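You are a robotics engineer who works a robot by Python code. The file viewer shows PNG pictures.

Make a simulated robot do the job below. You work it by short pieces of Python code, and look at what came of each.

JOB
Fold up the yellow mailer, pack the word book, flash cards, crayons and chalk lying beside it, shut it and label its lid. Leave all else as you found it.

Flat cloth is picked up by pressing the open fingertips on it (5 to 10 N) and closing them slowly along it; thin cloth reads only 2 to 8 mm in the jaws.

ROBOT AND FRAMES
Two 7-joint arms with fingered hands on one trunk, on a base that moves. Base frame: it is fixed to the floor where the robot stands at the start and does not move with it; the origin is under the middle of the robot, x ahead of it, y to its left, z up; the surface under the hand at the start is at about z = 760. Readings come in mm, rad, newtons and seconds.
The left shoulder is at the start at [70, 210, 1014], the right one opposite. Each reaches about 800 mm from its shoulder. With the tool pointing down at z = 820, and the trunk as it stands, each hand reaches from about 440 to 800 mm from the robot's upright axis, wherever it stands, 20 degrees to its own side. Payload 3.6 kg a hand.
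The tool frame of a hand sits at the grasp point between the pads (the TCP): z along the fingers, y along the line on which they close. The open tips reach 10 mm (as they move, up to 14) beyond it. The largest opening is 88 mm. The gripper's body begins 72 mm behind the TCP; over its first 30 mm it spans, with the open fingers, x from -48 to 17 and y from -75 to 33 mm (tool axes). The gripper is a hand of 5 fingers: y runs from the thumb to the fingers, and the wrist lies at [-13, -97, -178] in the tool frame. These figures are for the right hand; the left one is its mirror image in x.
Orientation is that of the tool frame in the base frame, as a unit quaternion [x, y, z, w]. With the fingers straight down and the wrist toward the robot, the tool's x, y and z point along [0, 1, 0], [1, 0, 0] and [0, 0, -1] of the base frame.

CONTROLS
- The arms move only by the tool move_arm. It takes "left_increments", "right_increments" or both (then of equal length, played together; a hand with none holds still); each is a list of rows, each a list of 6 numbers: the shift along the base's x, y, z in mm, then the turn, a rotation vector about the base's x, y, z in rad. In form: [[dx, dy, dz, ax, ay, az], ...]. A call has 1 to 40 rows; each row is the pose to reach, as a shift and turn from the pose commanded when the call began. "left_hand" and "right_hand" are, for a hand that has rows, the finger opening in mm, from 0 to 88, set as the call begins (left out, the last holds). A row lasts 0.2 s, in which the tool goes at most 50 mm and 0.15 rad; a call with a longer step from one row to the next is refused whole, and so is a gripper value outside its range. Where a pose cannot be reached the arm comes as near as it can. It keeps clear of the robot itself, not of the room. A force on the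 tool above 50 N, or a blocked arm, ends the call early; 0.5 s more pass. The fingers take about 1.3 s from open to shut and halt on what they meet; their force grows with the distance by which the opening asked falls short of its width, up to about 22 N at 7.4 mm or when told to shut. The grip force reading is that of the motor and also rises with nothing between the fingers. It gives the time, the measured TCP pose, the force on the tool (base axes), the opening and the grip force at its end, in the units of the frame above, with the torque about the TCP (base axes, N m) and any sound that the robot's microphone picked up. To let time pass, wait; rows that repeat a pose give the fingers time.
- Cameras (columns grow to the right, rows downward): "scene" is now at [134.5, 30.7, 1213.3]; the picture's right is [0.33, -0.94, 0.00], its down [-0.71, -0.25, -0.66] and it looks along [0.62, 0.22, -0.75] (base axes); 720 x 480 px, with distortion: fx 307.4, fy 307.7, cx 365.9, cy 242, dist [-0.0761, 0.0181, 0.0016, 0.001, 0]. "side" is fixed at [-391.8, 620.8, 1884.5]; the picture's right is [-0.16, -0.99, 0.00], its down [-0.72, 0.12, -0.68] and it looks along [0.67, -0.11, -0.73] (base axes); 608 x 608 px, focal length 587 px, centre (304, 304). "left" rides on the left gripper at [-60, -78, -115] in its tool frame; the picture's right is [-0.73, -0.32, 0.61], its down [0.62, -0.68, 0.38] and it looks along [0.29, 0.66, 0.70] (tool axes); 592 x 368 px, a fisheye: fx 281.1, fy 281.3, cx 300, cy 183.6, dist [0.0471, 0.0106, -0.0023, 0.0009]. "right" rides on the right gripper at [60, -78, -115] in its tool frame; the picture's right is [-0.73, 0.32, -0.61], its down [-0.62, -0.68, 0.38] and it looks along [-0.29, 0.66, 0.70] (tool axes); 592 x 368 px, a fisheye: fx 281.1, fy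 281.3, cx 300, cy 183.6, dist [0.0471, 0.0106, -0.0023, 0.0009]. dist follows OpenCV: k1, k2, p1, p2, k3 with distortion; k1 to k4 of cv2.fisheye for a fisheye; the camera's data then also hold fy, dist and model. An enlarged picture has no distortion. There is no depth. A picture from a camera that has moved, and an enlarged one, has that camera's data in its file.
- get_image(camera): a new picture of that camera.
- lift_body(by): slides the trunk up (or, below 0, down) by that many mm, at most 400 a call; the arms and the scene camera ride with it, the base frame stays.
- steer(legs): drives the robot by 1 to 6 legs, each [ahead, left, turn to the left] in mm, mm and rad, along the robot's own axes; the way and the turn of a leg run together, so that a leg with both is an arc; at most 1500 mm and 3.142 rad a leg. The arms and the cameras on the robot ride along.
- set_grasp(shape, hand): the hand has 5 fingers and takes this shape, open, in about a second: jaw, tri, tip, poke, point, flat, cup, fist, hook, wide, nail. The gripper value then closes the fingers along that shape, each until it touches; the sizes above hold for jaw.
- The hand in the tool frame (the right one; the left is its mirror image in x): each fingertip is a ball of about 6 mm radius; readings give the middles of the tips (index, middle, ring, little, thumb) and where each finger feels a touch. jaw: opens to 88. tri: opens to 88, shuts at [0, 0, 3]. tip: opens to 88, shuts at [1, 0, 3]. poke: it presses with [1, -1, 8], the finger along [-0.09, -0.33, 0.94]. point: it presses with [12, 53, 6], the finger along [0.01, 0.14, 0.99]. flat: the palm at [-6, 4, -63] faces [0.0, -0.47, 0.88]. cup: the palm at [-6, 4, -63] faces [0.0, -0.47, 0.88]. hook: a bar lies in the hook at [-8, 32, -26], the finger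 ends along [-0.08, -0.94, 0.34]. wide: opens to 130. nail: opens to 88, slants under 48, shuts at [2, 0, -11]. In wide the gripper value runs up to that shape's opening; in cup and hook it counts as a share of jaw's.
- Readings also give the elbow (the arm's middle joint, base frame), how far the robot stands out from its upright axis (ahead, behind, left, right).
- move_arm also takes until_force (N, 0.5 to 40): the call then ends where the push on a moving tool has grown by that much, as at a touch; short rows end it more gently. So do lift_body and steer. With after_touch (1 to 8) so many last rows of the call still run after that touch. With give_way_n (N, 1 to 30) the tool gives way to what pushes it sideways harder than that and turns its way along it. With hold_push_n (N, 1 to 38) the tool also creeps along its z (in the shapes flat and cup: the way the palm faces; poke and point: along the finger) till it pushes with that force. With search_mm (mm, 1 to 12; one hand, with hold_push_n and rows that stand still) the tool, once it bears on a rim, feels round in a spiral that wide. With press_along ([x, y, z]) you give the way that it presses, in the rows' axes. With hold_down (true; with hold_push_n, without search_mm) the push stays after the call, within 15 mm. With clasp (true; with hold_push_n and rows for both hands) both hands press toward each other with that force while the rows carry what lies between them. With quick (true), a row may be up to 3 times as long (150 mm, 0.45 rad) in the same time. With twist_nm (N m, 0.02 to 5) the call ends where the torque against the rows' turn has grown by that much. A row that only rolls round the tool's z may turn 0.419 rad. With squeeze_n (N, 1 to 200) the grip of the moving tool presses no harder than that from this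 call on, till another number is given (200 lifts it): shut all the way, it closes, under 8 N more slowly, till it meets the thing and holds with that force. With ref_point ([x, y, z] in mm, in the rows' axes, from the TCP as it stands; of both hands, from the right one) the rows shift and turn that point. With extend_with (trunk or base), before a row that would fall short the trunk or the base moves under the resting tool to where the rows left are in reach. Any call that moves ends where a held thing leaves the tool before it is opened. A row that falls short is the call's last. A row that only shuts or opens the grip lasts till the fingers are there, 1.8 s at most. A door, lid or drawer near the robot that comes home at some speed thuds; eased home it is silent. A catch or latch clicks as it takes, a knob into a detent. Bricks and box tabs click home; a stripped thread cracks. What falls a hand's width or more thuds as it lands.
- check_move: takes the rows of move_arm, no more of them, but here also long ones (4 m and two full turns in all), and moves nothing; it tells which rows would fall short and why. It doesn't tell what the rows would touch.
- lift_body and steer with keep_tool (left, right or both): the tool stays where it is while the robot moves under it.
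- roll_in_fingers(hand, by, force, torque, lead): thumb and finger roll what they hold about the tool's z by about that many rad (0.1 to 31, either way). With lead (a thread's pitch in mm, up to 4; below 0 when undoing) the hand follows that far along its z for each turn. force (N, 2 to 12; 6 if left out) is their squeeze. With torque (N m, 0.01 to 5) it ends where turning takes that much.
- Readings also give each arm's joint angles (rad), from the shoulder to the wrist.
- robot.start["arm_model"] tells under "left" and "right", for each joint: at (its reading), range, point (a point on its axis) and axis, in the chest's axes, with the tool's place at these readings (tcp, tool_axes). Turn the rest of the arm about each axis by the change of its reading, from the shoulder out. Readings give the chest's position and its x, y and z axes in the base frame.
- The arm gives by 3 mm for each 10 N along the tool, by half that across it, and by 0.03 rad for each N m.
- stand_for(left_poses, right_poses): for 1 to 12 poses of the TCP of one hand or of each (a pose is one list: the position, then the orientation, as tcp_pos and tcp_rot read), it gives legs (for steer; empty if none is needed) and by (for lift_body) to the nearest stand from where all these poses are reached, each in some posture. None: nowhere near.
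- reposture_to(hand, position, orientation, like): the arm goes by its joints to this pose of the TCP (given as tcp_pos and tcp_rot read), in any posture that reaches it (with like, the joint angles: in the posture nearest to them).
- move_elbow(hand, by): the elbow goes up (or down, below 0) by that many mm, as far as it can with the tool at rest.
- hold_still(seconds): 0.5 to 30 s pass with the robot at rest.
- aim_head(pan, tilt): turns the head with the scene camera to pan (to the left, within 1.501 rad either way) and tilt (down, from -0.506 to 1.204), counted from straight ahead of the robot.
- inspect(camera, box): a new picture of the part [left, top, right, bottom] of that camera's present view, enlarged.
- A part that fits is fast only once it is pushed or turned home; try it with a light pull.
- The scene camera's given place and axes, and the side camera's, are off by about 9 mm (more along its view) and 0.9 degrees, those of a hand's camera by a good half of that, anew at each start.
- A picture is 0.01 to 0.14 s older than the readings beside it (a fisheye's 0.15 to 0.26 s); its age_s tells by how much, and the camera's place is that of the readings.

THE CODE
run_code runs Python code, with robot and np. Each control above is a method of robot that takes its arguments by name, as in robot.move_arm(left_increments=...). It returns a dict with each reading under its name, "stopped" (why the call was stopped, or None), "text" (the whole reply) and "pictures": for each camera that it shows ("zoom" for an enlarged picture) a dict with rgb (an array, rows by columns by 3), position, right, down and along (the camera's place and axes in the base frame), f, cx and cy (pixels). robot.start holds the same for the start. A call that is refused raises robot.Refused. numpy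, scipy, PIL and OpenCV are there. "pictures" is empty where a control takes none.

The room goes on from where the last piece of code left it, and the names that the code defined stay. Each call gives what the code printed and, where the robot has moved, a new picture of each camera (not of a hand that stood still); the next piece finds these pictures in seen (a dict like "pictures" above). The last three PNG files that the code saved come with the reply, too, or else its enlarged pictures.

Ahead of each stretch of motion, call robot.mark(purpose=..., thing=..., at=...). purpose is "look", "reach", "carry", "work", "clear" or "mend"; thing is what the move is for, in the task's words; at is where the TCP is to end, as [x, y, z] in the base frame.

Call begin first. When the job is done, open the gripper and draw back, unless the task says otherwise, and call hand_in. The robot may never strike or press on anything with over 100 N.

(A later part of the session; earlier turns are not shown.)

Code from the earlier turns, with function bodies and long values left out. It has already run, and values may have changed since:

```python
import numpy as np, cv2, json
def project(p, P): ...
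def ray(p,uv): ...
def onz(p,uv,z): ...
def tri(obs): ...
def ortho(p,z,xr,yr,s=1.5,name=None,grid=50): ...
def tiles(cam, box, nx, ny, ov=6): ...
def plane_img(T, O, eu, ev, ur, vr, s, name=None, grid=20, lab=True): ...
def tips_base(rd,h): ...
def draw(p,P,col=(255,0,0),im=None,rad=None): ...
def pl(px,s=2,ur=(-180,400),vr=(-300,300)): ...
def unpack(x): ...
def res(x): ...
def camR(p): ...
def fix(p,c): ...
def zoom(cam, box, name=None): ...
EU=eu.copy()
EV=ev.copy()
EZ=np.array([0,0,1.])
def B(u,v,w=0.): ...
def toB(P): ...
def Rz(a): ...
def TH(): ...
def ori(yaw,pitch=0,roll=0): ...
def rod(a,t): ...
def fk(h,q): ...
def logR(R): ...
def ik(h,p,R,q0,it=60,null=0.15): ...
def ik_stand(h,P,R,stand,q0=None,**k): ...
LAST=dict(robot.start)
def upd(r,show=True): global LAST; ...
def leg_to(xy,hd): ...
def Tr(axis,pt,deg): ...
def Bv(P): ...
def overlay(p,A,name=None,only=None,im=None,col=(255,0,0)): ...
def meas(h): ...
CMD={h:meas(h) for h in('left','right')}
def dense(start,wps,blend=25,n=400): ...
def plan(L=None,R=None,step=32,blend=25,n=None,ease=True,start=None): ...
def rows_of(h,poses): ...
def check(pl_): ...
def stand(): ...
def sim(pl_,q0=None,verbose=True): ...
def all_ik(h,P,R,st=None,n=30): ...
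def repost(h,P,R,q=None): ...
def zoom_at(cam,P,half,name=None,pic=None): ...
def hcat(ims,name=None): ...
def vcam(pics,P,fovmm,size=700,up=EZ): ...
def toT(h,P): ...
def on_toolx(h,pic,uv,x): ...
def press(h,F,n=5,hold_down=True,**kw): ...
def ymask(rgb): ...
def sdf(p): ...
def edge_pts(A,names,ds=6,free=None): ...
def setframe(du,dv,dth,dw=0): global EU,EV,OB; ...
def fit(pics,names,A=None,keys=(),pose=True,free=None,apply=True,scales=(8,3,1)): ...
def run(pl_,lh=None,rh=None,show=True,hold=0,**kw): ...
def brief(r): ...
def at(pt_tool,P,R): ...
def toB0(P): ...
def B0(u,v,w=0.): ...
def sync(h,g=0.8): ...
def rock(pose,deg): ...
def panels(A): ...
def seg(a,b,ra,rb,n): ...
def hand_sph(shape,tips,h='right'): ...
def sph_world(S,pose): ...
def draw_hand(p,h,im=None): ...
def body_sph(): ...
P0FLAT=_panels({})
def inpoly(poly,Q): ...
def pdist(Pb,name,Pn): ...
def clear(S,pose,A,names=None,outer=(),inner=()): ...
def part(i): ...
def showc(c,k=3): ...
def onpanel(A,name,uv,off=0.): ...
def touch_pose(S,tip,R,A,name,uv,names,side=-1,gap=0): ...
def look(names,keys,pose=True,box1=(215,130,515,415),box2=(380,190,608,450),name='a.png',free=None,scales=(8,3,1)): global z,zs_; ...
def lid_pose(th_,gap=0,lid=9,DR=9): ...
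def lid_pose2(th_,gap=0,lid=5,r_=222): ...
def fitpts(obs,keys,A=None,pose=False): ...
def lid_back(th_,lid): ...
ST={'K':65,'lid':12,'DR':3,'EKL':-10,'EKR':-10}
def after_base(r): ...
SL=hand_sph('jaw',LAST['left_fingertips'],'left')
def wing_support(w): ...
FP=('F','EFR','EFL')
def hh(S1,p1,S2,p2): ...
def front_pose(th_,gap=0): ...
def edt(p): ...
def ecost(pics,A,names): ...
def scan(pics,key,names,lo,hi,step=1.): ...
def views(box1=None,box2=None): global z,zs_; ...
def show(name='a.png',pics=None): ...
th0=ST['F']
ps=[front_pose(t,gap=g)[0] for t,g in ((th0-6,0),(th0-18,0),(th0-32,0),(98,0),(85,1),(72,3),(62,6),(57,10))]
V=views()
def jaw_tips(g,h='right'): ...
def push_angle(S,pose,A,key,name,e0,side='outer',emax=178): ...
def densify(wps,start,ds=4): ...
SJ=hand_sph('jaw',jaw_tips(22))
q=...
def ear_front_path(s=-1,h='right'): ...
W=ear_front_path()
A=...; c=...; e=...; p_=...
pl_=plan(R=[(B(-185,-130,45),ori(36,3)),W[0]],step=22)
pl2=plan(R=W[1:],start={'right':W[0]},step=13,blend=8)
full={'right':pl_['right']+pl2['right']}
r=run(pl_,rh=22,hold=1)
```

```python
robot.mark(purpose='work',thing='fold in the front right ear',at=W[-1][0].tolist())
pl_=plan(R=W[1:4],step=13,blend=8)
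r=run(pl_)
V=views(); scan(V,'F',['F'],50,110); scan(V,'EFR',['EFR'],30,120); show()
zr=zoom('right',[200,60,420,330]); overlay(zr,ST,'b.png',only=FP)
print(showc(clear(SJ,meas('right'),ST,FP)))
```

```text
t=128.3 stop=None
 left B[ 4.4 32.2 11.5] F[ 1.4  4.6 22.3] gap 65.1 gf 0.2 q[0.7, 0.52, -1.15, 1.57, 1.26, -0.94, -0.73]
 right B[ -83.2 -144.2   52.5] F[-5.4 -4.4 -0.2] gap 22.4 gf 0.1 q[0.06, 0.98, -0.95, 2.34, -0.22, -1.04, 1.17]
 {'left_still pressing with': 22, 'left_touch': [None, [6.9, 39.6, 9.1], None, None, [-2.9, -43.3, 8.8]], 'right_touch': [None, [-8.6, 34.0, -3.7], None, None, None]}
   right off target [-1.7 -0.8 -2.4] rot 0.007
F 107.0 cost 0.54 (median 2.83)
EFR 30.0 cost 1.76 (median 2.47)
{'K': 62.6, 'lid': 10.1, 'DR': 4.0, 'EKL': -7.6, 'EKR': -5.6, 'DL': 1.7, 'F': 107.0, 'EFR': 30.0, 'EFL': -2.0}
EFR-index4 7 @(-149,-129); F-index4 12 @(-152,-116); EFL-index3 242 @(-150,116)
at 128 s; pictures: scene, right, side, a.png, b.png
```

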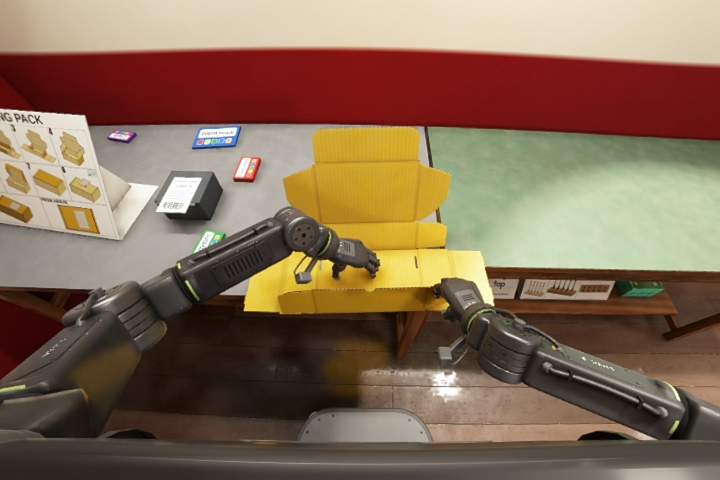

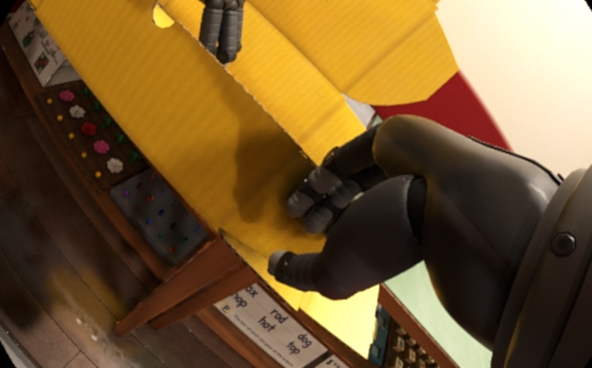

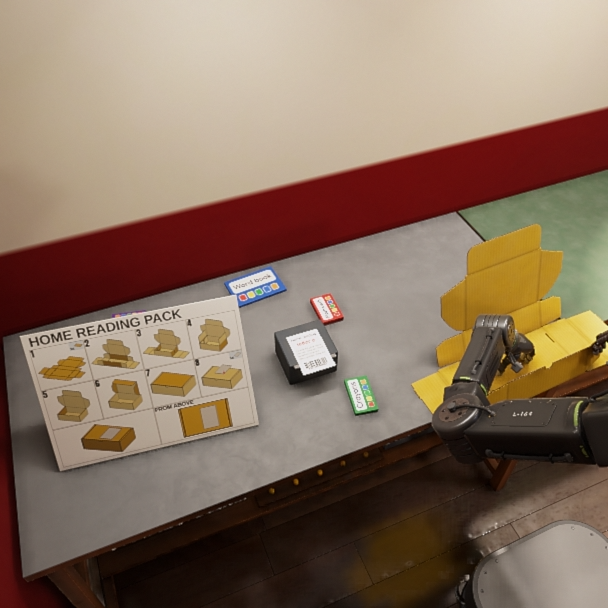

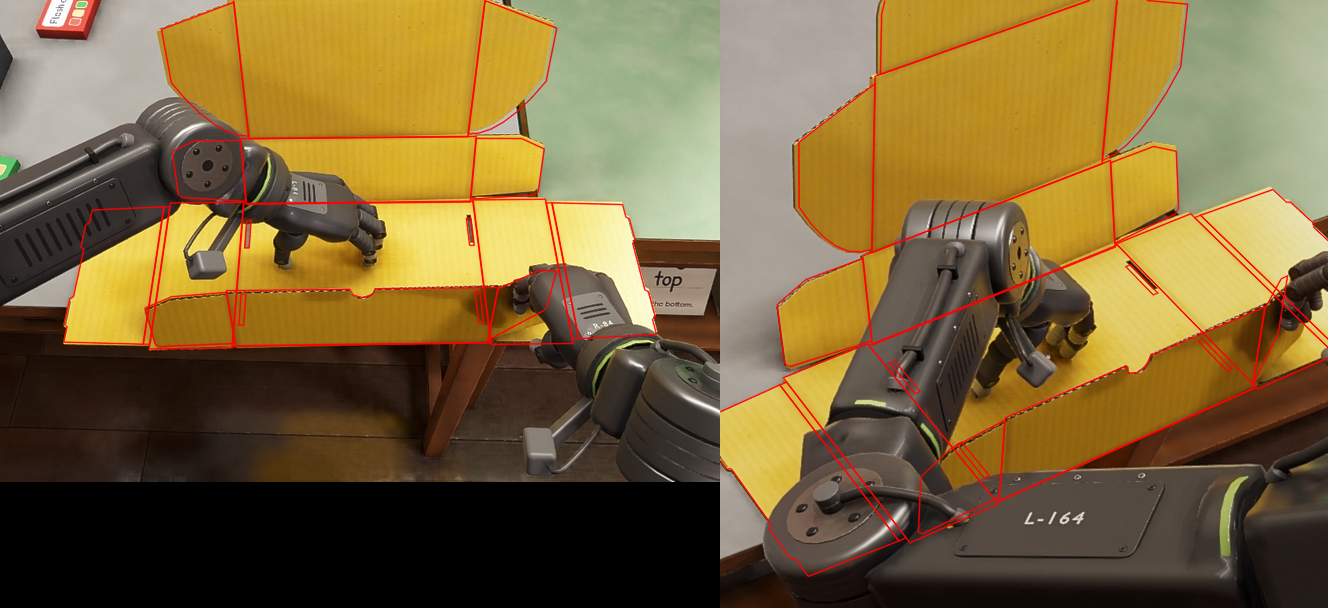

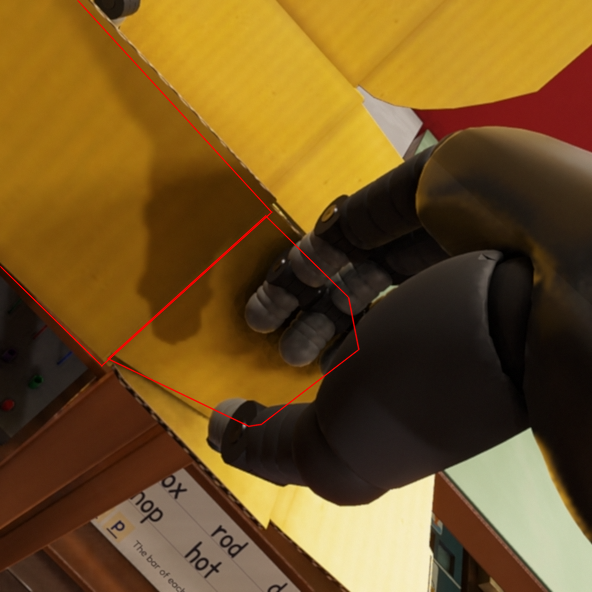

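```python
def ear_pt(A,name,e,lever,r_,off):
    """point at the outer face of an ear; r_: distance from the wall's crease"""
    sgn=-1 if name[1]=='F' else 1; s=1 if name[2]=='L' else -1
    P,n=onpanel({**A,name:e},name,(sgn*(76.5+r_),s*(115.7+lever)))
    return P-n*(off+1.7)
def ear_arc(name,h,S,tip,es,wall,oris,lever=57,r_=19,verbose=True,q0=None):
    out=[]; wk=name[1]; q=np.array(LAST[h+'_joint angles']) if q0 is None else q0
    for e in es:
        A={**ST,wk:wall(e),name:e}
        sgn=-1 if wk=='F' else 1; s=1 if name[2]=='L' else -1
        lv=lever(e) if callable(lever) else lever; rr=r_(e) if callable(r_) else r_
        ps,c=touch_near(S,tip,oris(e),A,name,(sgn*(76.5+rr),s*(115.7+lv)))
        out.append(ps)
        if verbose:
            q,ep,er,mg,pts=ik_stand(h,*ps,stand(),q,it=50,null=0.05)
            o='left' if h=='right' else 'right'
            print(e,toB(ps[0]+ps[1]@tip),showc(c,1),'|',showc(clear(S,ps,A,[k for k in P0FLAT if k!=name and not k.startswith('slot')]),2),'| hands',hh(S,ps,hand_sph(LAST[o+'_shape'],LAST[o+'_fingertips'],o),meas(o)),'| ik',round(ep,1),round(mg,2),np.round(q,1).tolist())
    return out
def touch_near(S,tip,R,A,name,uv,side=-1,start=30.,use=None):
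    P,nrm=onpanel(A,name,uv); lo=start; S_=S
    while lo>-10:
        c=clear(S_,at(tip,P+side*nrm*lo,R),A,(name,))
        if c[0][0]<0.2: break
        lo-=max(0.2,min(2,c[0][0]*0.7))
    return at(tip,P+side*nrm*lo,R),c
SJ=hand_sph('jaw',jaw_tips(88)); IDX=jaw_tips(88)[0]
X=[0,30,60,90,120,158]
oF=lambda e,s=1: ori(s*np.interp(e,X,[24,22,22,18,10,6]),np.interp(e,X,[27,27,22,10,2,-2]))
arc=ear_arc('EFR','right',SJ,IDX,[0,15,30,45,60,75,90,105,120,135,148,158],lambda e:np.interp(e,[0,20,70,110,158],[72,80,78,72,66]),oF,lever=lambda e:np.interp(e,[0,30,158],[48,55,56]),r_=lambda e:np.interp(e,[0,90,158],[18,16,20]))
```

```text
0 [ -99.4 -163.7   10.7] EFR-ring6 0 @(-93,-187) | WR-ring6 10 @(-78,-189); SR-ring6 14 @(-74,-194) | hands 171 index6/index4 | ik 0.0 0.43 [-0.4, 1.1, -0.8, 2.1, -1.2, -0.5, 1.9]
15 [ -77.3 -168.2   17.1] EFR-middle5 0 @(-104,-182) | WR-middle6 11 @(-71,-181); SR-ring6 13 @(-66,-194) | hands 163 index6/index4 | ik 0.0 0.43 [-0.3, 1.1, -0.8, 2.1, -1.1, -0.5, 1.8]
30 [ -58.5 -166.8   20.2] EFR-index6 0 @(-94,-171) | WR-middle6 14 @(-52,-179); SR-ring6 16 @(-48,-194) | hands 154 index6/index4 | ik 0.0 0.44 [-0.2, 1.1, -0.8, 2.1, -1.0, -0.5, 1.7]
45 [ -46.3 -159.6   22.4] EFR-index6 0 @(-93,-171) | WR-middle6 16 @(-40,-172); SR-ring6 20 @(-36,-194) | hands 143 index6/index4 | ik 0.0 0.42 [-0.1, 1.1, -0.9, 2.1, -0.8, -0.5, 1.6]
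60 [ -36.4 -149.3   24.5] EFR-index6 0 @(-93,-171) | WR-middle6 18 @(-30,-162); SR-ring6 27 @(-26,-194) | hands 130 index6/index4 | ik 0.0 0.4 [-0.0, 1.1, -0.9, 2.1, -0.6, -0.6, 1.4]
75 [ -29.7 -136.7   26.6] EFR-index6 0 @(-93,-171) | WR-middle6 20 @(-24,-149); floor-index6 26 @(-30,-118) | hands 116 index6/index4 | ik 0.0 0.34 [0.1, 1.0, -1.0, 2.2, -0.3, -0.7, 1.2]
90 [ -27.1 -122.7   29.1] EFR-index5 0 @(-103,-173) | WR-middle6 22 @(-22,-136); floor-index6 23 @(-27,-118) | hands 102 index6/index4 | ik 0.0 0.3 [0.2, 1.0, -1.1, 2.2, -0.1, -0.9, 1.1]
105 [ -28.5 -108.    31.8] EFR-index6 0 @(-93,-171) | F-thumb5 16 @(-152,-116); WR-middle6 25 @(-24,-121) | hands 88 index6/index4 | ik 0.0 0.27 [0.2, 0.9, -1.1, 2.2, -0.0, -1.1, 1.1]
120 [-33.5 -93.9  33.1] EFR-index6 0 @(-94,-171) | F-thumb5 13 @(-152,-115); floor-middle6 26 @(-30,-107) | hands 77 index5/index3 | ik 0.0 0.15 [0.3, 0.8, -1.1, 2.3, 0.0, -1.3, 1.1]
135 [-41.8 -81.1  32.6] EFR-index6 0 @(-95,-172) | F-thumb5 18 @(-152,-99); floor-middle6 26 @(-39,-95) | hands 69 index5/index3 | ik 0.0 0.06 [0.2, 0.7, -1.1, 2.3, -0.0, -1.4, 1.1]
148 [-51.2 -72.   30.9] EFR-index6 0 @(-96,-172) | F-palm1 22 @(-152,-81); floor-middle6 24 @(-49,-86) | hands 67 index5/index3 | ik 0.0 0.0 [0.1, 0.6, -1.0, 2.3, -0.0, -1.4, 1.0]
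158 [-59.6 -66.4  28.7] EFR-index6 0 @(-96,-172) | F-palm0 18 @(-152,-72); floor-middle6 22 @(-57,-80) | hands 68 index5/index3 | ik 0.0 0.06 [-0.3, 0.1, -0.5, 2.3, -0.2, -1.4, 0.3]
at 128 s; pictures: none, as the robot has not moved
```

```python
oF=lambda e,s=1: ori(s*np.interp(e,X,[24,22,22,20,17,16]),np.interp(e,X,[27,27,22,12,8,6]))
wallF=lambda e:np.interp(e,[0,20,70,110,158],[74,80,78,72,66])
levF=lambda e:np.interp(e,[0,15,30,158],[43,50,55,56]); rF=lambda e:np.interp(e,[0,90,158],[19,16,20])
arc=ear_arc('EFR','right',SJ,IDX,[4,15,27,39,51,63,75,87,99,111,123,135,146,154,158],wallF,oF,lever=levF,r_=rF,verbose=False)
robot.mark(purpose='mend',thing='front right ear, low on its face',at=arc[0][0].tolist())
f=lambda u,v,w,yaw,p: at(jaw_tips(22)[0],B(u,v,w),ori(yaw,p))
r=run(plan(R=[f(-90,-152,52,18,12),f(-135,-160,44,26,16)],step=20,blend=8),show=False)
st=(arc[0][0]-EU*18+EZ*2,arc[0][1])
pl_=plan(R=[at(IDX,B(-122,-158,24),ori(25,24)),st],step=16,blend=8)
full={'right':pl_['right']+arc}; sim(full); check(full)
r=run(pl_,rh=88,hold=1); sync('right',0.6)
V=views(); ST['EFR']=5; scan(V,'F',['F'],50,110); scan(V,'EFR',['EFR'],-10,50); show()
print(showc(clear(SJ,meas('right'),ST)))
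```

```text
sim right rows 20 bad [] min margin 0.18 at 0 q [0.11, 0.77, -1.05, 2.28, -0.15, -1.17, 1.01] elbow [-337.4 -392.9  203.6]
check: every row is in reach
right fingertips at the last pose, as now bent (base frame): [[305.0, -130.0, 784.0], [312.0, -142.0, 784.0], [319.0, -154.0, 787.0], [328.0, -164.0, 797.0], [278.0, -153.0, 781.0]]
t=131.5 stop=None
 left B[ 4.5 30.8  9.5] F[ 1.2  2.3 22.1] gap 66.1 gf 0.1 q[0.7, 0.52, -1.15, 1.57, 1.25, -0.94, -0.72]
 right B[-148.8 -184.3   -5.5] F[0.8 0.5 0.1] gap 82.4 gf 0.2 q[-0.38, 1.1, -0.83, 2.11, -1.24, -0.56, 1.89]
 {'left_still pressing with': 22, 'left_touch': [None, [7.3, 40.1, 9.8], None, None, [-3.5, -44.5, 9.0]]}
   right off target [ 2.3 -0.2 -1.1] rot 0.003
F 71.0 cost 0.48 (median 2.82)
EFR 7.0 cost 1.22 (median 2.25)
{'K': 62.6, 'lid': 10.1, 'DR': 4.0, 'EKL': -7.6, 'EKR': -5.6, 'DL': 1.7, 'F': 71.0, 'EFR': 7.0, 'EFL': -2.0}
EFR-ring6 17 @(-101,-185); WR-ring6 21 @(-78,-187); SR-ring6 25 @(-74,-194)
at 132 s; pictures: scene, right, side, a.png
```

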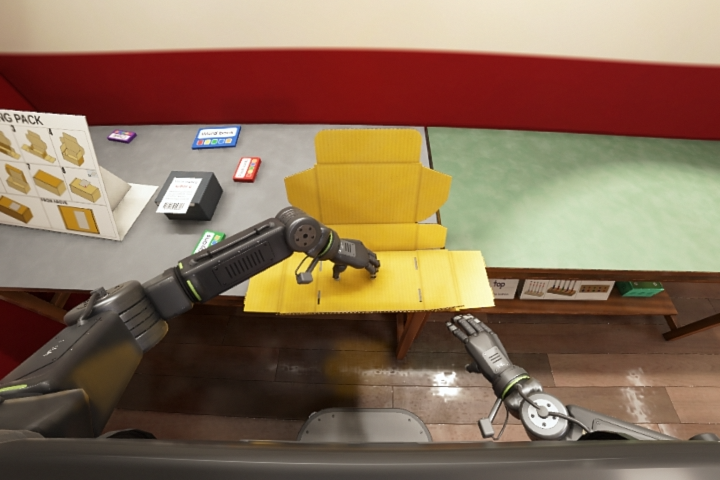

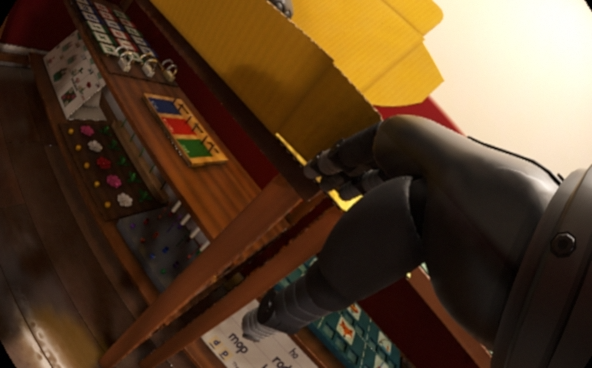

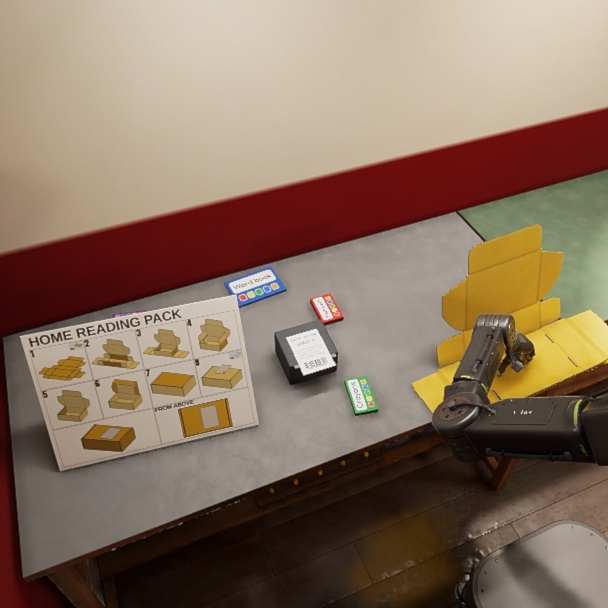

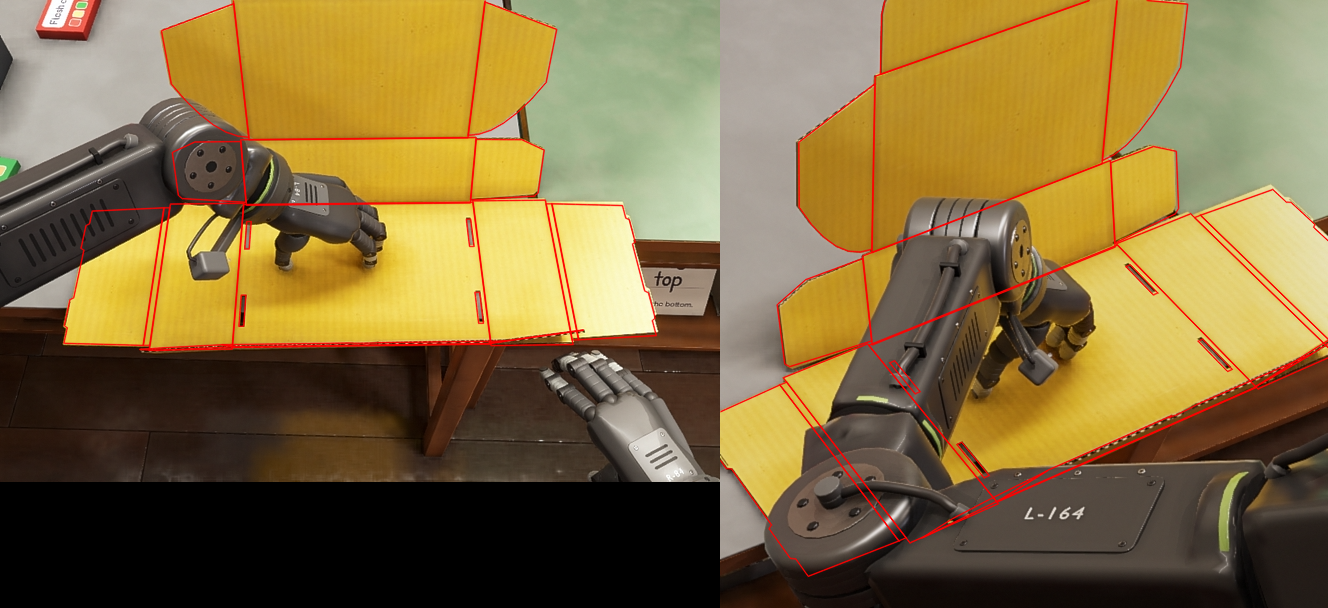

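```python
robot.mark(purpose='work',thing='fold in the front right ear',at=arc[-1][0].tolist())
r=run({'right':[((CMD['right'][0]+arc[0][0])/2,arc[0][1])]+arc[:8]})
V=views(); scan(V,'F',['F'],50,110); scan(V,'EFR',['EFR'],10,120); show()
print(showc(clear(SJ,meas('right'),ST)))
```

```text
t=133.9 stop=None
 left B[ 4.6 30.8  9.5] F[ 0.2  3.4 21.8] gap 67.0 gf 0.0 q[0.7, 0.52, -1.16, 1.57, 1.25, -0.94, -0.72]
 right B[ -70.4 -147.6   16.3] F[ 0.8 -1.1  0.7] gap 81.3 gf 0.0 q[0.17, 1.01, -1.08, 2.18, -0.22, -0.79, 1.17]
 {'left_still pressing with': 22, 'left_touch': [None, [6.9, 39.8, 10.3], None, None, [-3.4, -45.7, 8.9]], 'right_touch': [[9.1, 55.4, 2.8], None, None, None, None]}
   right off target [ 0.4 -0.7 -3.3] rot 0.003
F 69.0 cost 0.54 (median 2.78)
EFR 89.0 cost 0.86 (median 2.19)
{'K': 62.6, 'lid': 10.1, 'DR': 4.0, 'EKL': -7.6, 'EKR': -5.6, 'DL': 1.7, 'F': 69.0, 'EFR': 89.0, 'EFL': -2.0}
EFR-index6 3 @(-83,-172); WR-middle6 19 @(-21,-139); floor-index6 21 @(-27,-118)
at 134 s; pictures: scene, right, side, a.png
```

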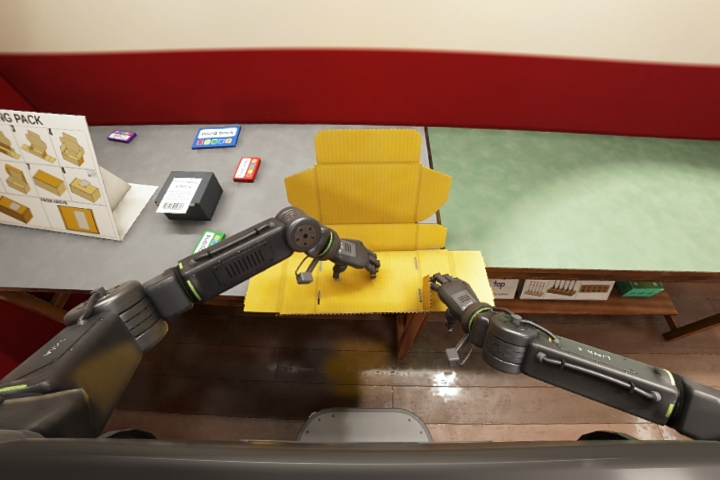

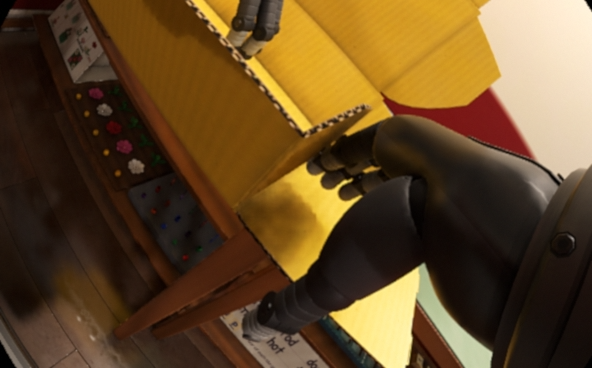

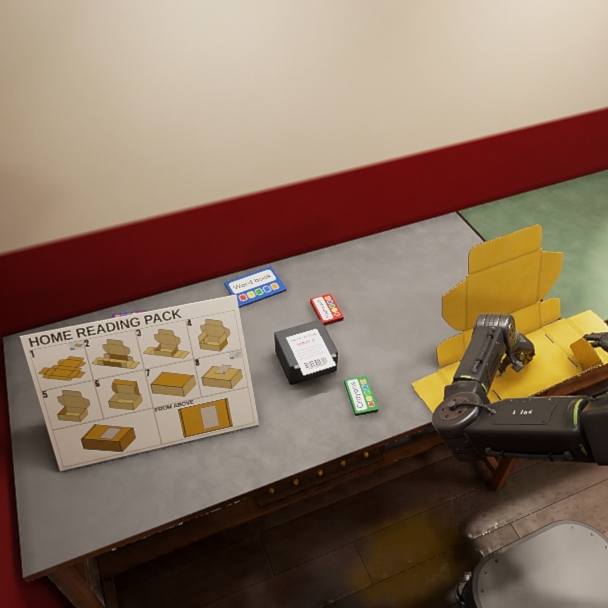

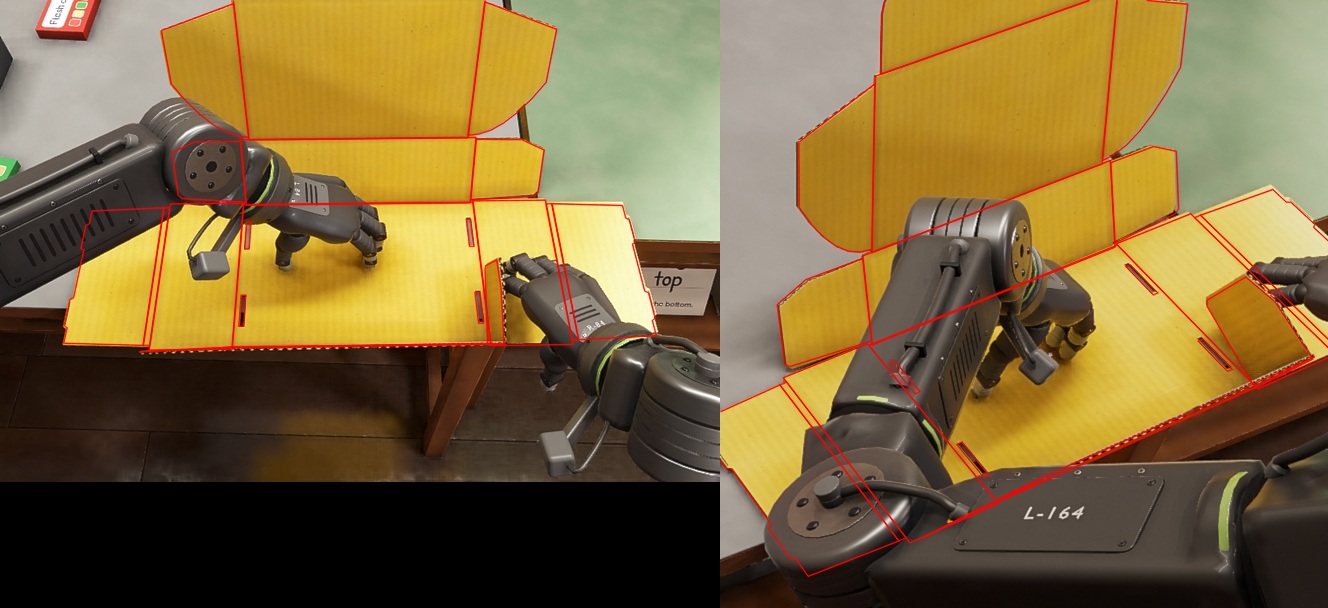

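```python
wallF=lambda e:np.interp(e,[0,20,70,110,158],[73,78,73,67,63]); rF=lambda e:np.interp(e,[0,90,158],[19,21,23])
arc2=ear_arc('EFR','right',SJ,IDX,[90,101,113,125,136,146,154,159],wallF,oF,lever=56,r_=rF,verbose=False)
r=run({'right':arc2},hold=1)
V=views(); scan(V,'F',['F'],40,100); scan(V,'EFR',['EFR'],120,178); show('b.png')
back=ear_arc('EFR','right',SJ,IDX,[150,136,120,104,90,76,64],wallF,oF,lever=56,r_=rF,verbose=False)
robot.mark(purpose='clear',thing='front right ear',at=back[-1][0].tolist())
r=run({'right':back})
V=views(); scan(V,'F',['F'],40,100); scan(V,'EFR',['EFR'],50,130); show()
```

```text
t=136.2 stop=None
 left B[ 4.4 31.1  9.4] F[ 0.6  2.1 20.3] gap 65.4 gf 0.1 q[0.7, 0.52, -1.15, 1.57, 1.25, -0.94, -0.72]
 right B[-110.7  -84.6   28.4] F[1.5 0.1 0.3] gap 82.4 gf 0.0 q[0.2, 0.81, -1.16, 2.29, -0.17, -1.18, 1.1]
 {'left_still pressing with': 22, 'left_touch': [None, [7.4, 39.0, 10.1], None, None, [-3.6, -45.9, 9.6]], 'right_touch': [[8.6, 39.7, -7.8], None, None, None, None]}
   right off target [-1.8 -0.4 -0.3] rot 0.003
F 58.0 cost 1.30 (median 2.60)
EFR 156.0 cost 1.77 (median 2.36)
{'K': 62.6, 'lid': 10.1, 'DR': 4.0, 'EKL': -7.6, 'EKR': -5.6, 'DL': 1.7, 'F': 58.0, 'EFR': 156.0, 'EFL': -2.0}
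t=138.2 stop=None
 left B[ 4.5 30.7  9.4] F[ 1.2  2.1 20.8] gap 66.2 gf 0.1 q[0.7, 0.52, -1.15, 1.57, 1.25, -0.94, -0.72]
 right B[ -77.5 -165.7   16. ] F[-0.3  0.4 -0.5] gap 82.8 gf 0.2 q[-0.01, 1.08, -0.96, 2.15, -0.52, -0.61, 1.38]
 {'left_still pressing with': 22, 'left_touch': [None, [7.0, 40.7, 10.0], None, None, [-3.4, -45.1, 8.9]]}
   right off target [ 0.8  2.6 -0.8] rot 0.003
F 58.0 cost 0.82 (median 2.79)
EFR 82.0 cost 0.99 (median 2.00)
{'K': 62.6, 'lid': 10.1, 'DR': 4.0, 'EKL': -7.6, 'EKR': -5.6, 'DL': 1.7, 'F': 58.0, 'EFR': 82.0, 'EFL': -2.0}
at 138 s; pictures: scene, right, side, b.png, a.png
```

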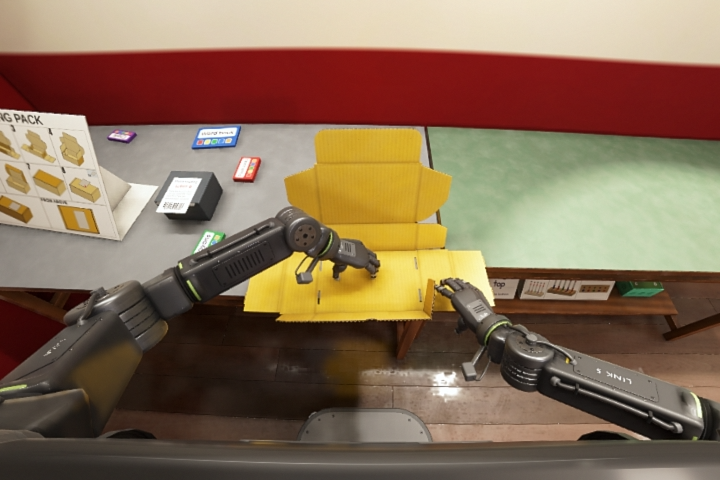

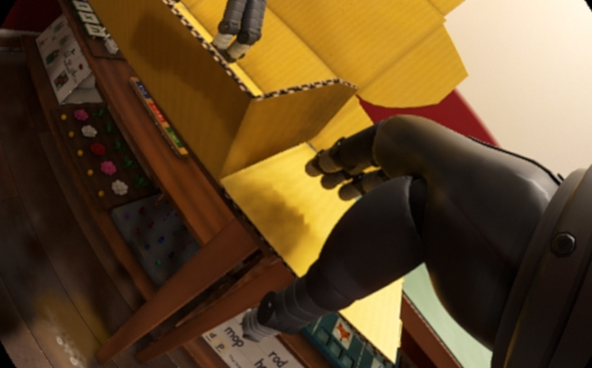

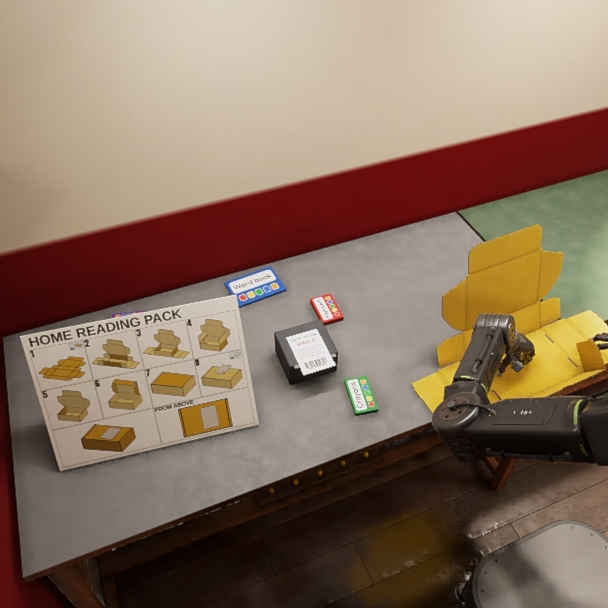

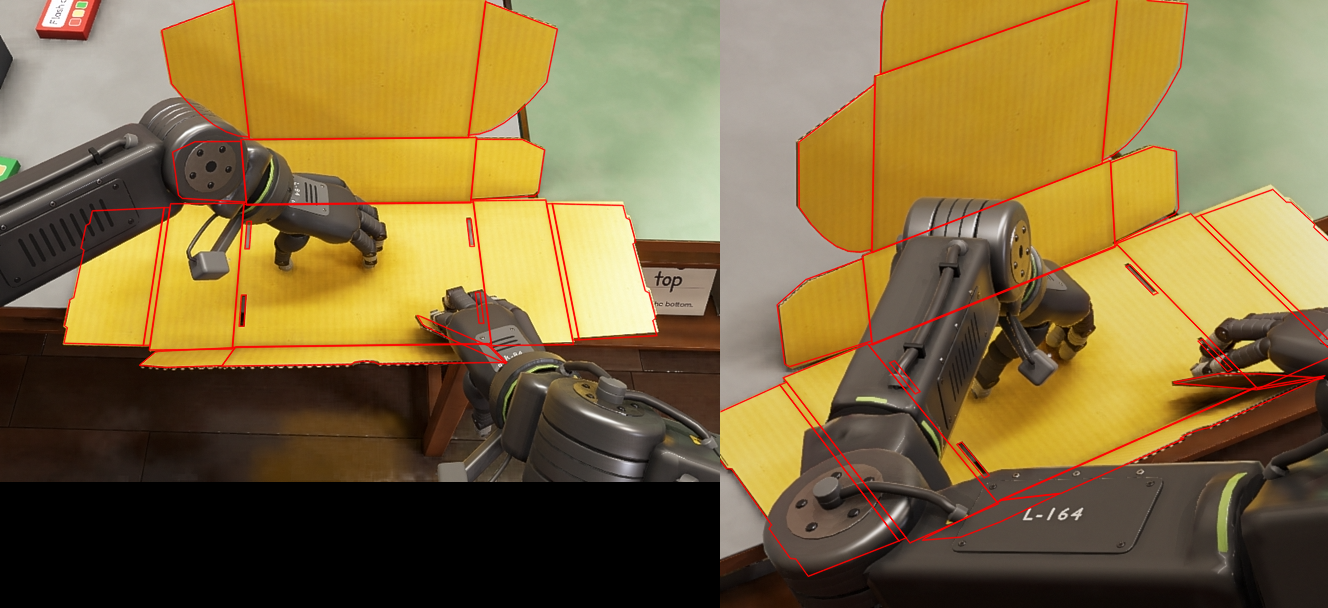

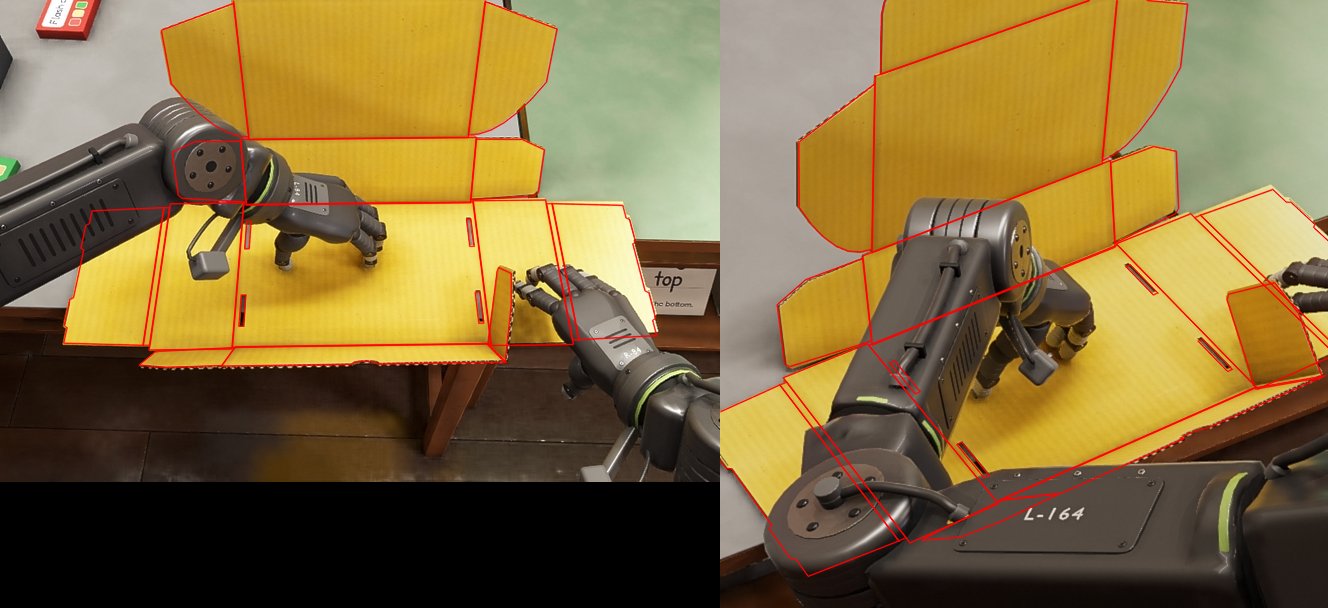

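```python
JT=jaw_tips(88)
def ear_back(name,h,es,wall,verbose=True,q0=None,TT=None):
    s=1 if h=='right' else -1; TT=jaw_tips(88,h); S=hand_sph('jaw',TT,h); out=[]; q=np.array(LAST[h+'_joint angles']) if q0 is None else q0
    X=[-6,15,40,70,100,125,158]
    for e in es:
        R=ori(s*np.interp(e,X,[-2,4,22,52,72,74,66]),np.interp(e,X,[-38,-32,-22,-6,2,2,2]),s*np.interp(e,X,[6,6,6,4,0,-6,-10]))
        t=np.interp(e,[95,135],[0,1]); tip=TT[0]*(1-t)+TT[2]*t
        A={**ST,'K':wall(e),name:e}
        ps,c=touch_near(S,tip,R,A,name,(76.5+np.interp(e,[-6,30,90,158],[23,22,22,22]),-s*(115.7+np.interp(e,[-6,30,100,158],[60,58,57,55]))),start=14.)
        out.append(ps)
        if verbose:
            q,ep,er,mg,pts=ik_stand(h,*ps,stand(),q,it=50,null=0.05); o='left' if h=='right' else 'right'
            print(e,toB(ps[0]+ps[1]@tip),showc(c,1),'|',showc(clear(S,ps,A,[k for k in P0FLAT if k!=name and not k.startswith('slot')]),2),'| hands',hh(S,ps,hand_sph(LAST[o+'_shape'],LAST[o+'_fingertips'],o),meas(o)),'| ik',round(ep,1),round(mg,2),np.round(q,1).tolist())
    return out
wallK=lambda e:np.interp(e,[-6,15,60,100,158],[63,79,78,70,60])
arc=ear_back('EKR','right',[-6,5,15,28,40,55,70,85,100,112,125,140,150,158],wallK)
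```

```text
-6 [  99.9 -174.5   13.1] EKR-index2 0 @(138,-179) | DR-palm2 15 @(208,-167); WR-middle6 17 @(78,-188) | hands 157 thumb0/middle3 | ik 0.0 0.25 [1.2, 0.7, -1.7, 1.3, 1.5, -1.2, 0.7]
5 [  85.4 -175.5   20.2] EKR-index6 0 @(99,-175) | WR-middle6 13 @(78,-189); DR-palm2 15 @(211,-169) | hands 159 index6/ring4 | ik 0.0 0.33 [1.3, 0.7, -1.7, 1.4, 1.4, -1.1, 0.7]
15 [  72.4 -174.3   22.9] EKR-index6 0 @(99,-175) | WR-middle6 14 @(74,-188); DR-palm2 15 @(213,-170) | hands 154 index6/ring4 | ik 0.0 0.36 [1.3, 0.8, -1.7, 1.6, 1.4, -1.1, 0.8]
28 [  60.1 -170.3   25. ] EKR-index6 0 @(99,-174) | WR-middle6 16 @(64,-184); SR-ring6 17 @(68,-197) | hands 147 index6/middle3 | ik 0.0 0.4 [1.2, 0.9, -1.7, 1.7, 1.3, -1.0, 0.7]
40 [  50.  -164.8   27.1] EKR-index2 0 @(138,-173) | WR-middle6 18 @(56,-177); SR-ring6 20 @(62,-194) | hands 138 index5/middle3 | ik 0.0 0.45 [1.1, 0.9, -1.6, 1.8, 1.2, -1.0, 0.6]
55 [  40.5 -157.    29.3] EKR-index2 0 @(138,-177) | WR-middle6 21 @(49,-168); SR-ring6 26 @(59,-194) | hands 128 index5/middle3 | ik 0.0 0.58 [1.1, 1.0, -1.6, 1.8, 1.2, -0.8, 0.3]
70 [  32.6 -144.3   32.9] EKR-index4 0 @(119,-175) | WR-middle6 25 @(44,-152); floor-index6 36 @(33,-118) | hands 114 index5/middle3 | ik 0.0 0.71 [1.0, 1.0, -1.5, 1.8, 1.3, -0.7, -0.2]
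85 [  29.1 -129.1   36.7] EKR-index4 0 @(119,-178) | WR-middle6 29 @(42,-135); floor-index6 32 @(29,-118) | hands 99 index5/middle3 | ik 0.0 0.73 [0.9, 1.0, -1.4, 1.7, 1.4, -0.7, -0.5]
100 [  29.7 -115.3   39.7] EKR-middle4 0 @(122,-169) | K-little6 27 @(127,-116); IR-thumb0 30 @(1,-210) | hands 85 index6/middle3 | ik 0.0 0.7 [0.9, 0.9, -1.4, 1.7, 1.6, -0.7, -0.8]
112 [  32.7 -103.7   40.7] EKR-middle5 0 @(109,-175) | SR-thumb0 30 @(-3,-197); WR-thumb0 30 @(-3,-194) | hands 71 index6/middle3 | ik 0.0 0.73 [0.8, 0.9, -1.3, 1.7, 1.5, -0.7, -0.7]
125 [ 39.  -90.7  40.3] EKR-ring6 0 @(102,-166) | WR-thumb0 28 @(-3,-182); SR-thumb0 30 @(-3,-194) | hands 56 index5/middle3 | ik 0.0 0.73 [0.8, 0.9, -1.3, 1.8, 1.4, -0.7, -0.6]
140 [ 49.8 -77.6  37.5] EKR-ring6 0 @(99,-171) | WR-thumb0 23 @(-5,-164); floor-index6 26 @(24,-69) | hands 39 index5/middle3 | ik 0.0 0.7 [0.8, 0.9, -1.3, 1.8, 1.2, -0.7, -0.4]
150 [ 57.5 -71.3  34.7] EKR-ring6 0 @(99,-171) | WR-thumb0 20 @(-0,-156); floor-index6 22 @(32,-62) | hands 33 index5/middle3 | ik 0.0 0.71 [0.8, 0.8, -1.3, 1.8, 1.0, -0.7, -0.3]
158 [ 64.1 -67.3  31.8] EKR-ring6 0 @(99,-171) | WR-thumb0 17 @(3,-150); floor-index6 19 @(39,-57) | hands 31 index4/middle3 | ik 0.0 0.72 [0.7, 0.8, -1.3, 1.8, 1.0, -0.7, -0.3]
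at 138 s; pictures: none, as the robot has not moved
```

```python
def ear_back(name,h,es,wall,verbose=True,q0=None):
    s=1 if h=='right' else -1; TT=jaw_tips(88,h); S=hand_sph('jaw',TT,h); out=[]; q=np.array(LAST[h+'_joint angles']) if q0 is None else q0
    X=[-6,15,40,70,100,125,158]
    for e in es:
        R=ori(s*np.interp(e,X,[-2,4,24,52,72,74,66]),np.interp(e,X,[-42,-38,-30,-10,2,2,2]),s*np.interp(e,X,[6,6,8,6,0,-6,-10]))
        t=np.interp(e,[95,135],[0,1]); tip=TT[0]*(1-t)+TT[2]*t
        A={**ST,'K':wall(e),name:e}
        ps,c=touch_near(S,tip,R,A,name,(76.5+np.interp(e,[-6,30,90,158],[23,22,22,22]),-s*(115.7+np.interp(e,[-6,30,100,158],[60,58,57,55]))),start=14.)
        out.append(ps)
        if verbose:
            q,ep,er,mg,pts=ik_stand(h,*ps,stand(),q,it=50,null=0.05); o='left' if h=='right' else 'right'
            print(e,toB(ps[0]+ps[1]@tip),showc(c,1),'|',showc(clear(S,ps,A,[k for k in P0FLAT if k!=name and not k.startswith('slot')]),2),'| hands',hh(S,ps,hand_sph(LAST[o+'_shape'],LAST[o+'_fingertips'],o),meas(o)),'| ik',round(ep,1),round(mg,2),np.round(q,1).tolist())
    return out
arc=ear_back('EKR','right',[-6,5,15,28,40,55,70],wallK)
sync('right',0.6)
st=(arc[0][0]+EU*7-EZ*1,arc[0][1])
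pl_=plan(R=[at(IDX,B(0,-205,30),ori(15,8)),at(IDX,B(105,-222,22),ori(2,-30,4)),(st[0]-EV*28,st[1]),st],step=28,blend=12)
print([showc(clear(SJ,p_,ST),1) for p_ in pl_['right']]); print([round((toB(sph_world(SJ,p))[:,2]-SJ[:,3]).min()) for p in pl_['right']])
full={'right':pl_['right']+arc}; sim(full); check(full);
```

```text
-6 [  98.8 -174.6   13.7] EKR-middle6 0 @(97,-187) | DR-palm3 11 @(217,-173); WR-middle6 17 @(78,-188) | hands 159 thumb0/middle3 | ik 0.0 0.23 [1.3, 0.6, -1.7, 1.2, 1.6, -1.2, 0.6]
5 [  85.4 -175.5   20.2] EKR-index6 0 @(99,-175) | DR-palm3 10 @(217,-173); WR-middle6 13 @(78,-189) | hands 159 index6/ring4 | ik 0.0 0.29 [1.3, 0.7, -1.8, 1.3, 1.6, -1.1, 0.6]
15 [  72.4 -174.3   22.9] EKR-index6 0 @(99,-175) | DR-flange 6 @(262,-173); WR-middle6 14 @(74,-188) | hands 154 index6/ring4 | ik 0.0 0.31 [1.3, 0.7, -1.8, 1.4, 1.5, -1.1, 0.7]
28 [  60.1 -170.3   25. ] EKR-index6 0 @(99,-174) | WR-middle6 16 @(64,-184); SR-ring6 17 @(69,-197) | hands 147 index6/middle3 | ik 0.0 0.34 [1.3, 0.8, -1.8, 1.5, 1.5, -1.1, 0.5]
40 [  49.7 -164.5   27.2] EKR-index6 0 @(98,-174) | WR-middle6 18 @(56,-177); SR-ring6 19 @(63,-194) | hands 138 index5/middle3 | ik 0.0 0.38 [1.3, 0.8, -1.7, 1.6, 1.4, -1.0, 0.4]
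55 [  39.8 -156.1   29.5] EKR-index2 0 @(138,-173) | WR-middle6 20 @(49,-167); SR-ring6 26 @(58,-194) | hands 127 index5/middle3 | ik 0.0 0.5 [1.1, 0.9, -1.6, 1.7, 1.3, -0.9, 0.2]
70 [  32.7 -144.4   32.9] EKR-index4 0 @(119,-174) | WR-middle6 24 @(44,-152); floor-index6 36 @(33,-118) | hands 114 index5/middle3 | ik 0.0 0.63 [1.0, 1.0, -1.5, 1.7, 1.4, -0.8, -0.2]
['EFR-index6 22 @(-80,-176)', 'WR-middle6 24 @(-17,-180)', 'IR-middle6 24 @(-5,-200)', 'IR-thumb0 20 @(-72,-233)', 'IR-thumb0 19 @(-72,-235)', 'IR-middle6 20 @(34,-223)', 'IR-middle6 19 @(47,-225)', 'IR-middle6 18 @(59,-227)', 'IR-middle6 16 @(71,-229)', 'IR-middle6 18 @(72,-231)', 'IR-middle6 24 @(72,-233)', 'EKR-index6 28 @(109,-187)', 'EKR-index6 22 @(107,-187)', 'EKR-index6 16 @(104,-187)', 'EKR-index6 9 @(102,-187)', 'EKR-index6 6 @(102,-184)', 'EKR-middle6 7 @(99,-187)']
[-6, -2, 5, 11, 18, 20, 19, 18, 16, 15, 14, 13, 10, 6, 4, 4, 4]
sim right rows 24 bad [] min margin 0.24 at 14 q [1.11, 0.97, -1.64, 1.74, 1.41, -0.73, -0.15] elbow [-204.9 -436.9  349.8]
check: every row is in reach
right fingertips at the last pose, as now bent (base frame): [[440.0, -164.0, 794.0], [453.0, -169.0, 791.0], [467.0, -174.0, 793.0], [481.0, -178.0, 808.0], [410.0, -257.0, 811.0]]
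at 138 s; pictures: scene, side
```

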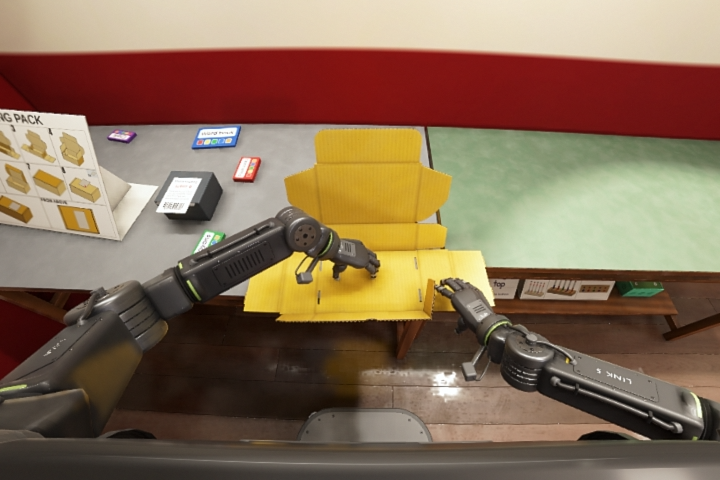

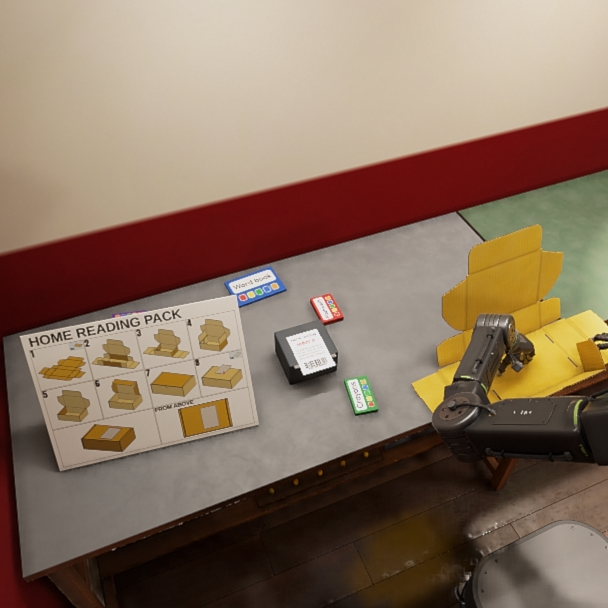

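```python
import inspect as _i
print(P0FLAT.keys())
np.set_printoptions(precision=1,suppress=True)
for p,R in pl_['right']: print(toB(p))
```

```text
dict_keys(['floor', 'F', 'K', 'lid', 'T', 'EFL', 'EKL', 'DL', 'WL', 'SL', 'IL', 'slotLb', 'slotLf', 'EFR', 'EKR', 'DR', 'WR', 'SR', 'IR', 'slotRb', 'slotRf'])
[ -73.4 -174.5   17.5]
[ -65.7 -187.8   19.6]
[ -55.2 -206.2   22.6]
[ -43.7 -221.6   25.6]
[ -30.4 -223.6   28.4]
[ -16.9 -224.5   31.1]
[  -3.4 -225.5   33.9]
[  10.1 -226.4   36.7]
[  23.6 -227.4   39.5]
[  37.1 -228.4   42.3]
[  50.5 -229.3   45.1]
[  62.7 -229.2   47.4]
[  66.5 -222.2   47.2]
[  69.  -214.4   46.6]
[  70.4 -203.5   46.3]
[  70.5 -190.    46.3]
[  70.5 -182.    46.3]
at 138 s; pictures: none, as the robot has not moved
```

```python
views(); show()
print(toB(meas('right')[0]),toB(meas('left')[0]))
print(LAST['text'])
```

```text
{'K': 62.6, 'lid': 10.1, 'DR': 4.0, 'EKL': -7.6, 'EKR': -5.6, 'DL': 1.7, 'F': 58.0, 'EFR': 82.0, 'EFL': -2.0}
[ -77.5 -165.7   16. ] [ 4.5 30.7  9.4]
clock: 138.2
left_tcp_pos: [365.4, -1.9, 771.6]
left_tcp_rot: [0.985, 0.174, 0.003, 0.007]
left_force: [0.6, 2.4, 20.8]
left_still pressing with: 22
left_ft_torque: [0.12, -0.02, 0.09]
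left_finger_gap: 66.2
left_grip_force: 0.1
left_shape: jaw
left_fingertips: [[-5.9, 38.7, 3.0], [9.0, 39.0, 4.2], [23.0, 39.0, -0.1], [34.6, 38.6, -12.8], [-0.2, -39.9, 1.5]]
left_touch: [-, [7.0, 40.7, 10.0], -, -, [-3.4, -45.1, 8.9]]
left_joint angles: [0.698, 0.52, -1.154, 1.567, 1.253, -0.941, -0.721]
left_elbow: [99.3, 255.1, 991.8]
right_tcp_pos: [341.0, -213.4, 778.2]
right_tcp_rot: [0.434, 0.883, 0.161, 0.078]
right_force: [-0.4, 0.3, -0.5]
right_ft_torque: [-0.01, -0.01, -0.02]
right_finger_gap: 82.8
right_grip_force: 0.2
right_shape: jaw
right_fingertips: [[5.0, 49.5, 1.9], [-9.3, 49.9, 2.7], [-23.2, 50.1, -0.2], [-36.7, 47.7, -15.8], [-0.6, -50.3, 1.0]]
right_joint angles: [-0.009, 1.075, -0.965, 2.154, -0.525, -0.614, 1.382]
right_elbow: [146.2, -570.1, 1031.3]
right joints allow a turn about the tool's z of: [1.571, -4.363]
trunk travel left (down, up): [-736.0, 204.0]
robot x, y, heading: [-61.5, -138.7, 0.268]
stands out: [505.0, 267.0, 415.0, 543.0]
chest position: [-60.4, -141.5, 1201.0]
chest axes: [[0.9653, 0.2612, 0.0001], [-0.2612, 0.9653, 0.0004], [0.0, -0.0004, 1.0]]
head pan, tilt: [-0.002, 1.0]
at 138 s; pictures: a.png
```

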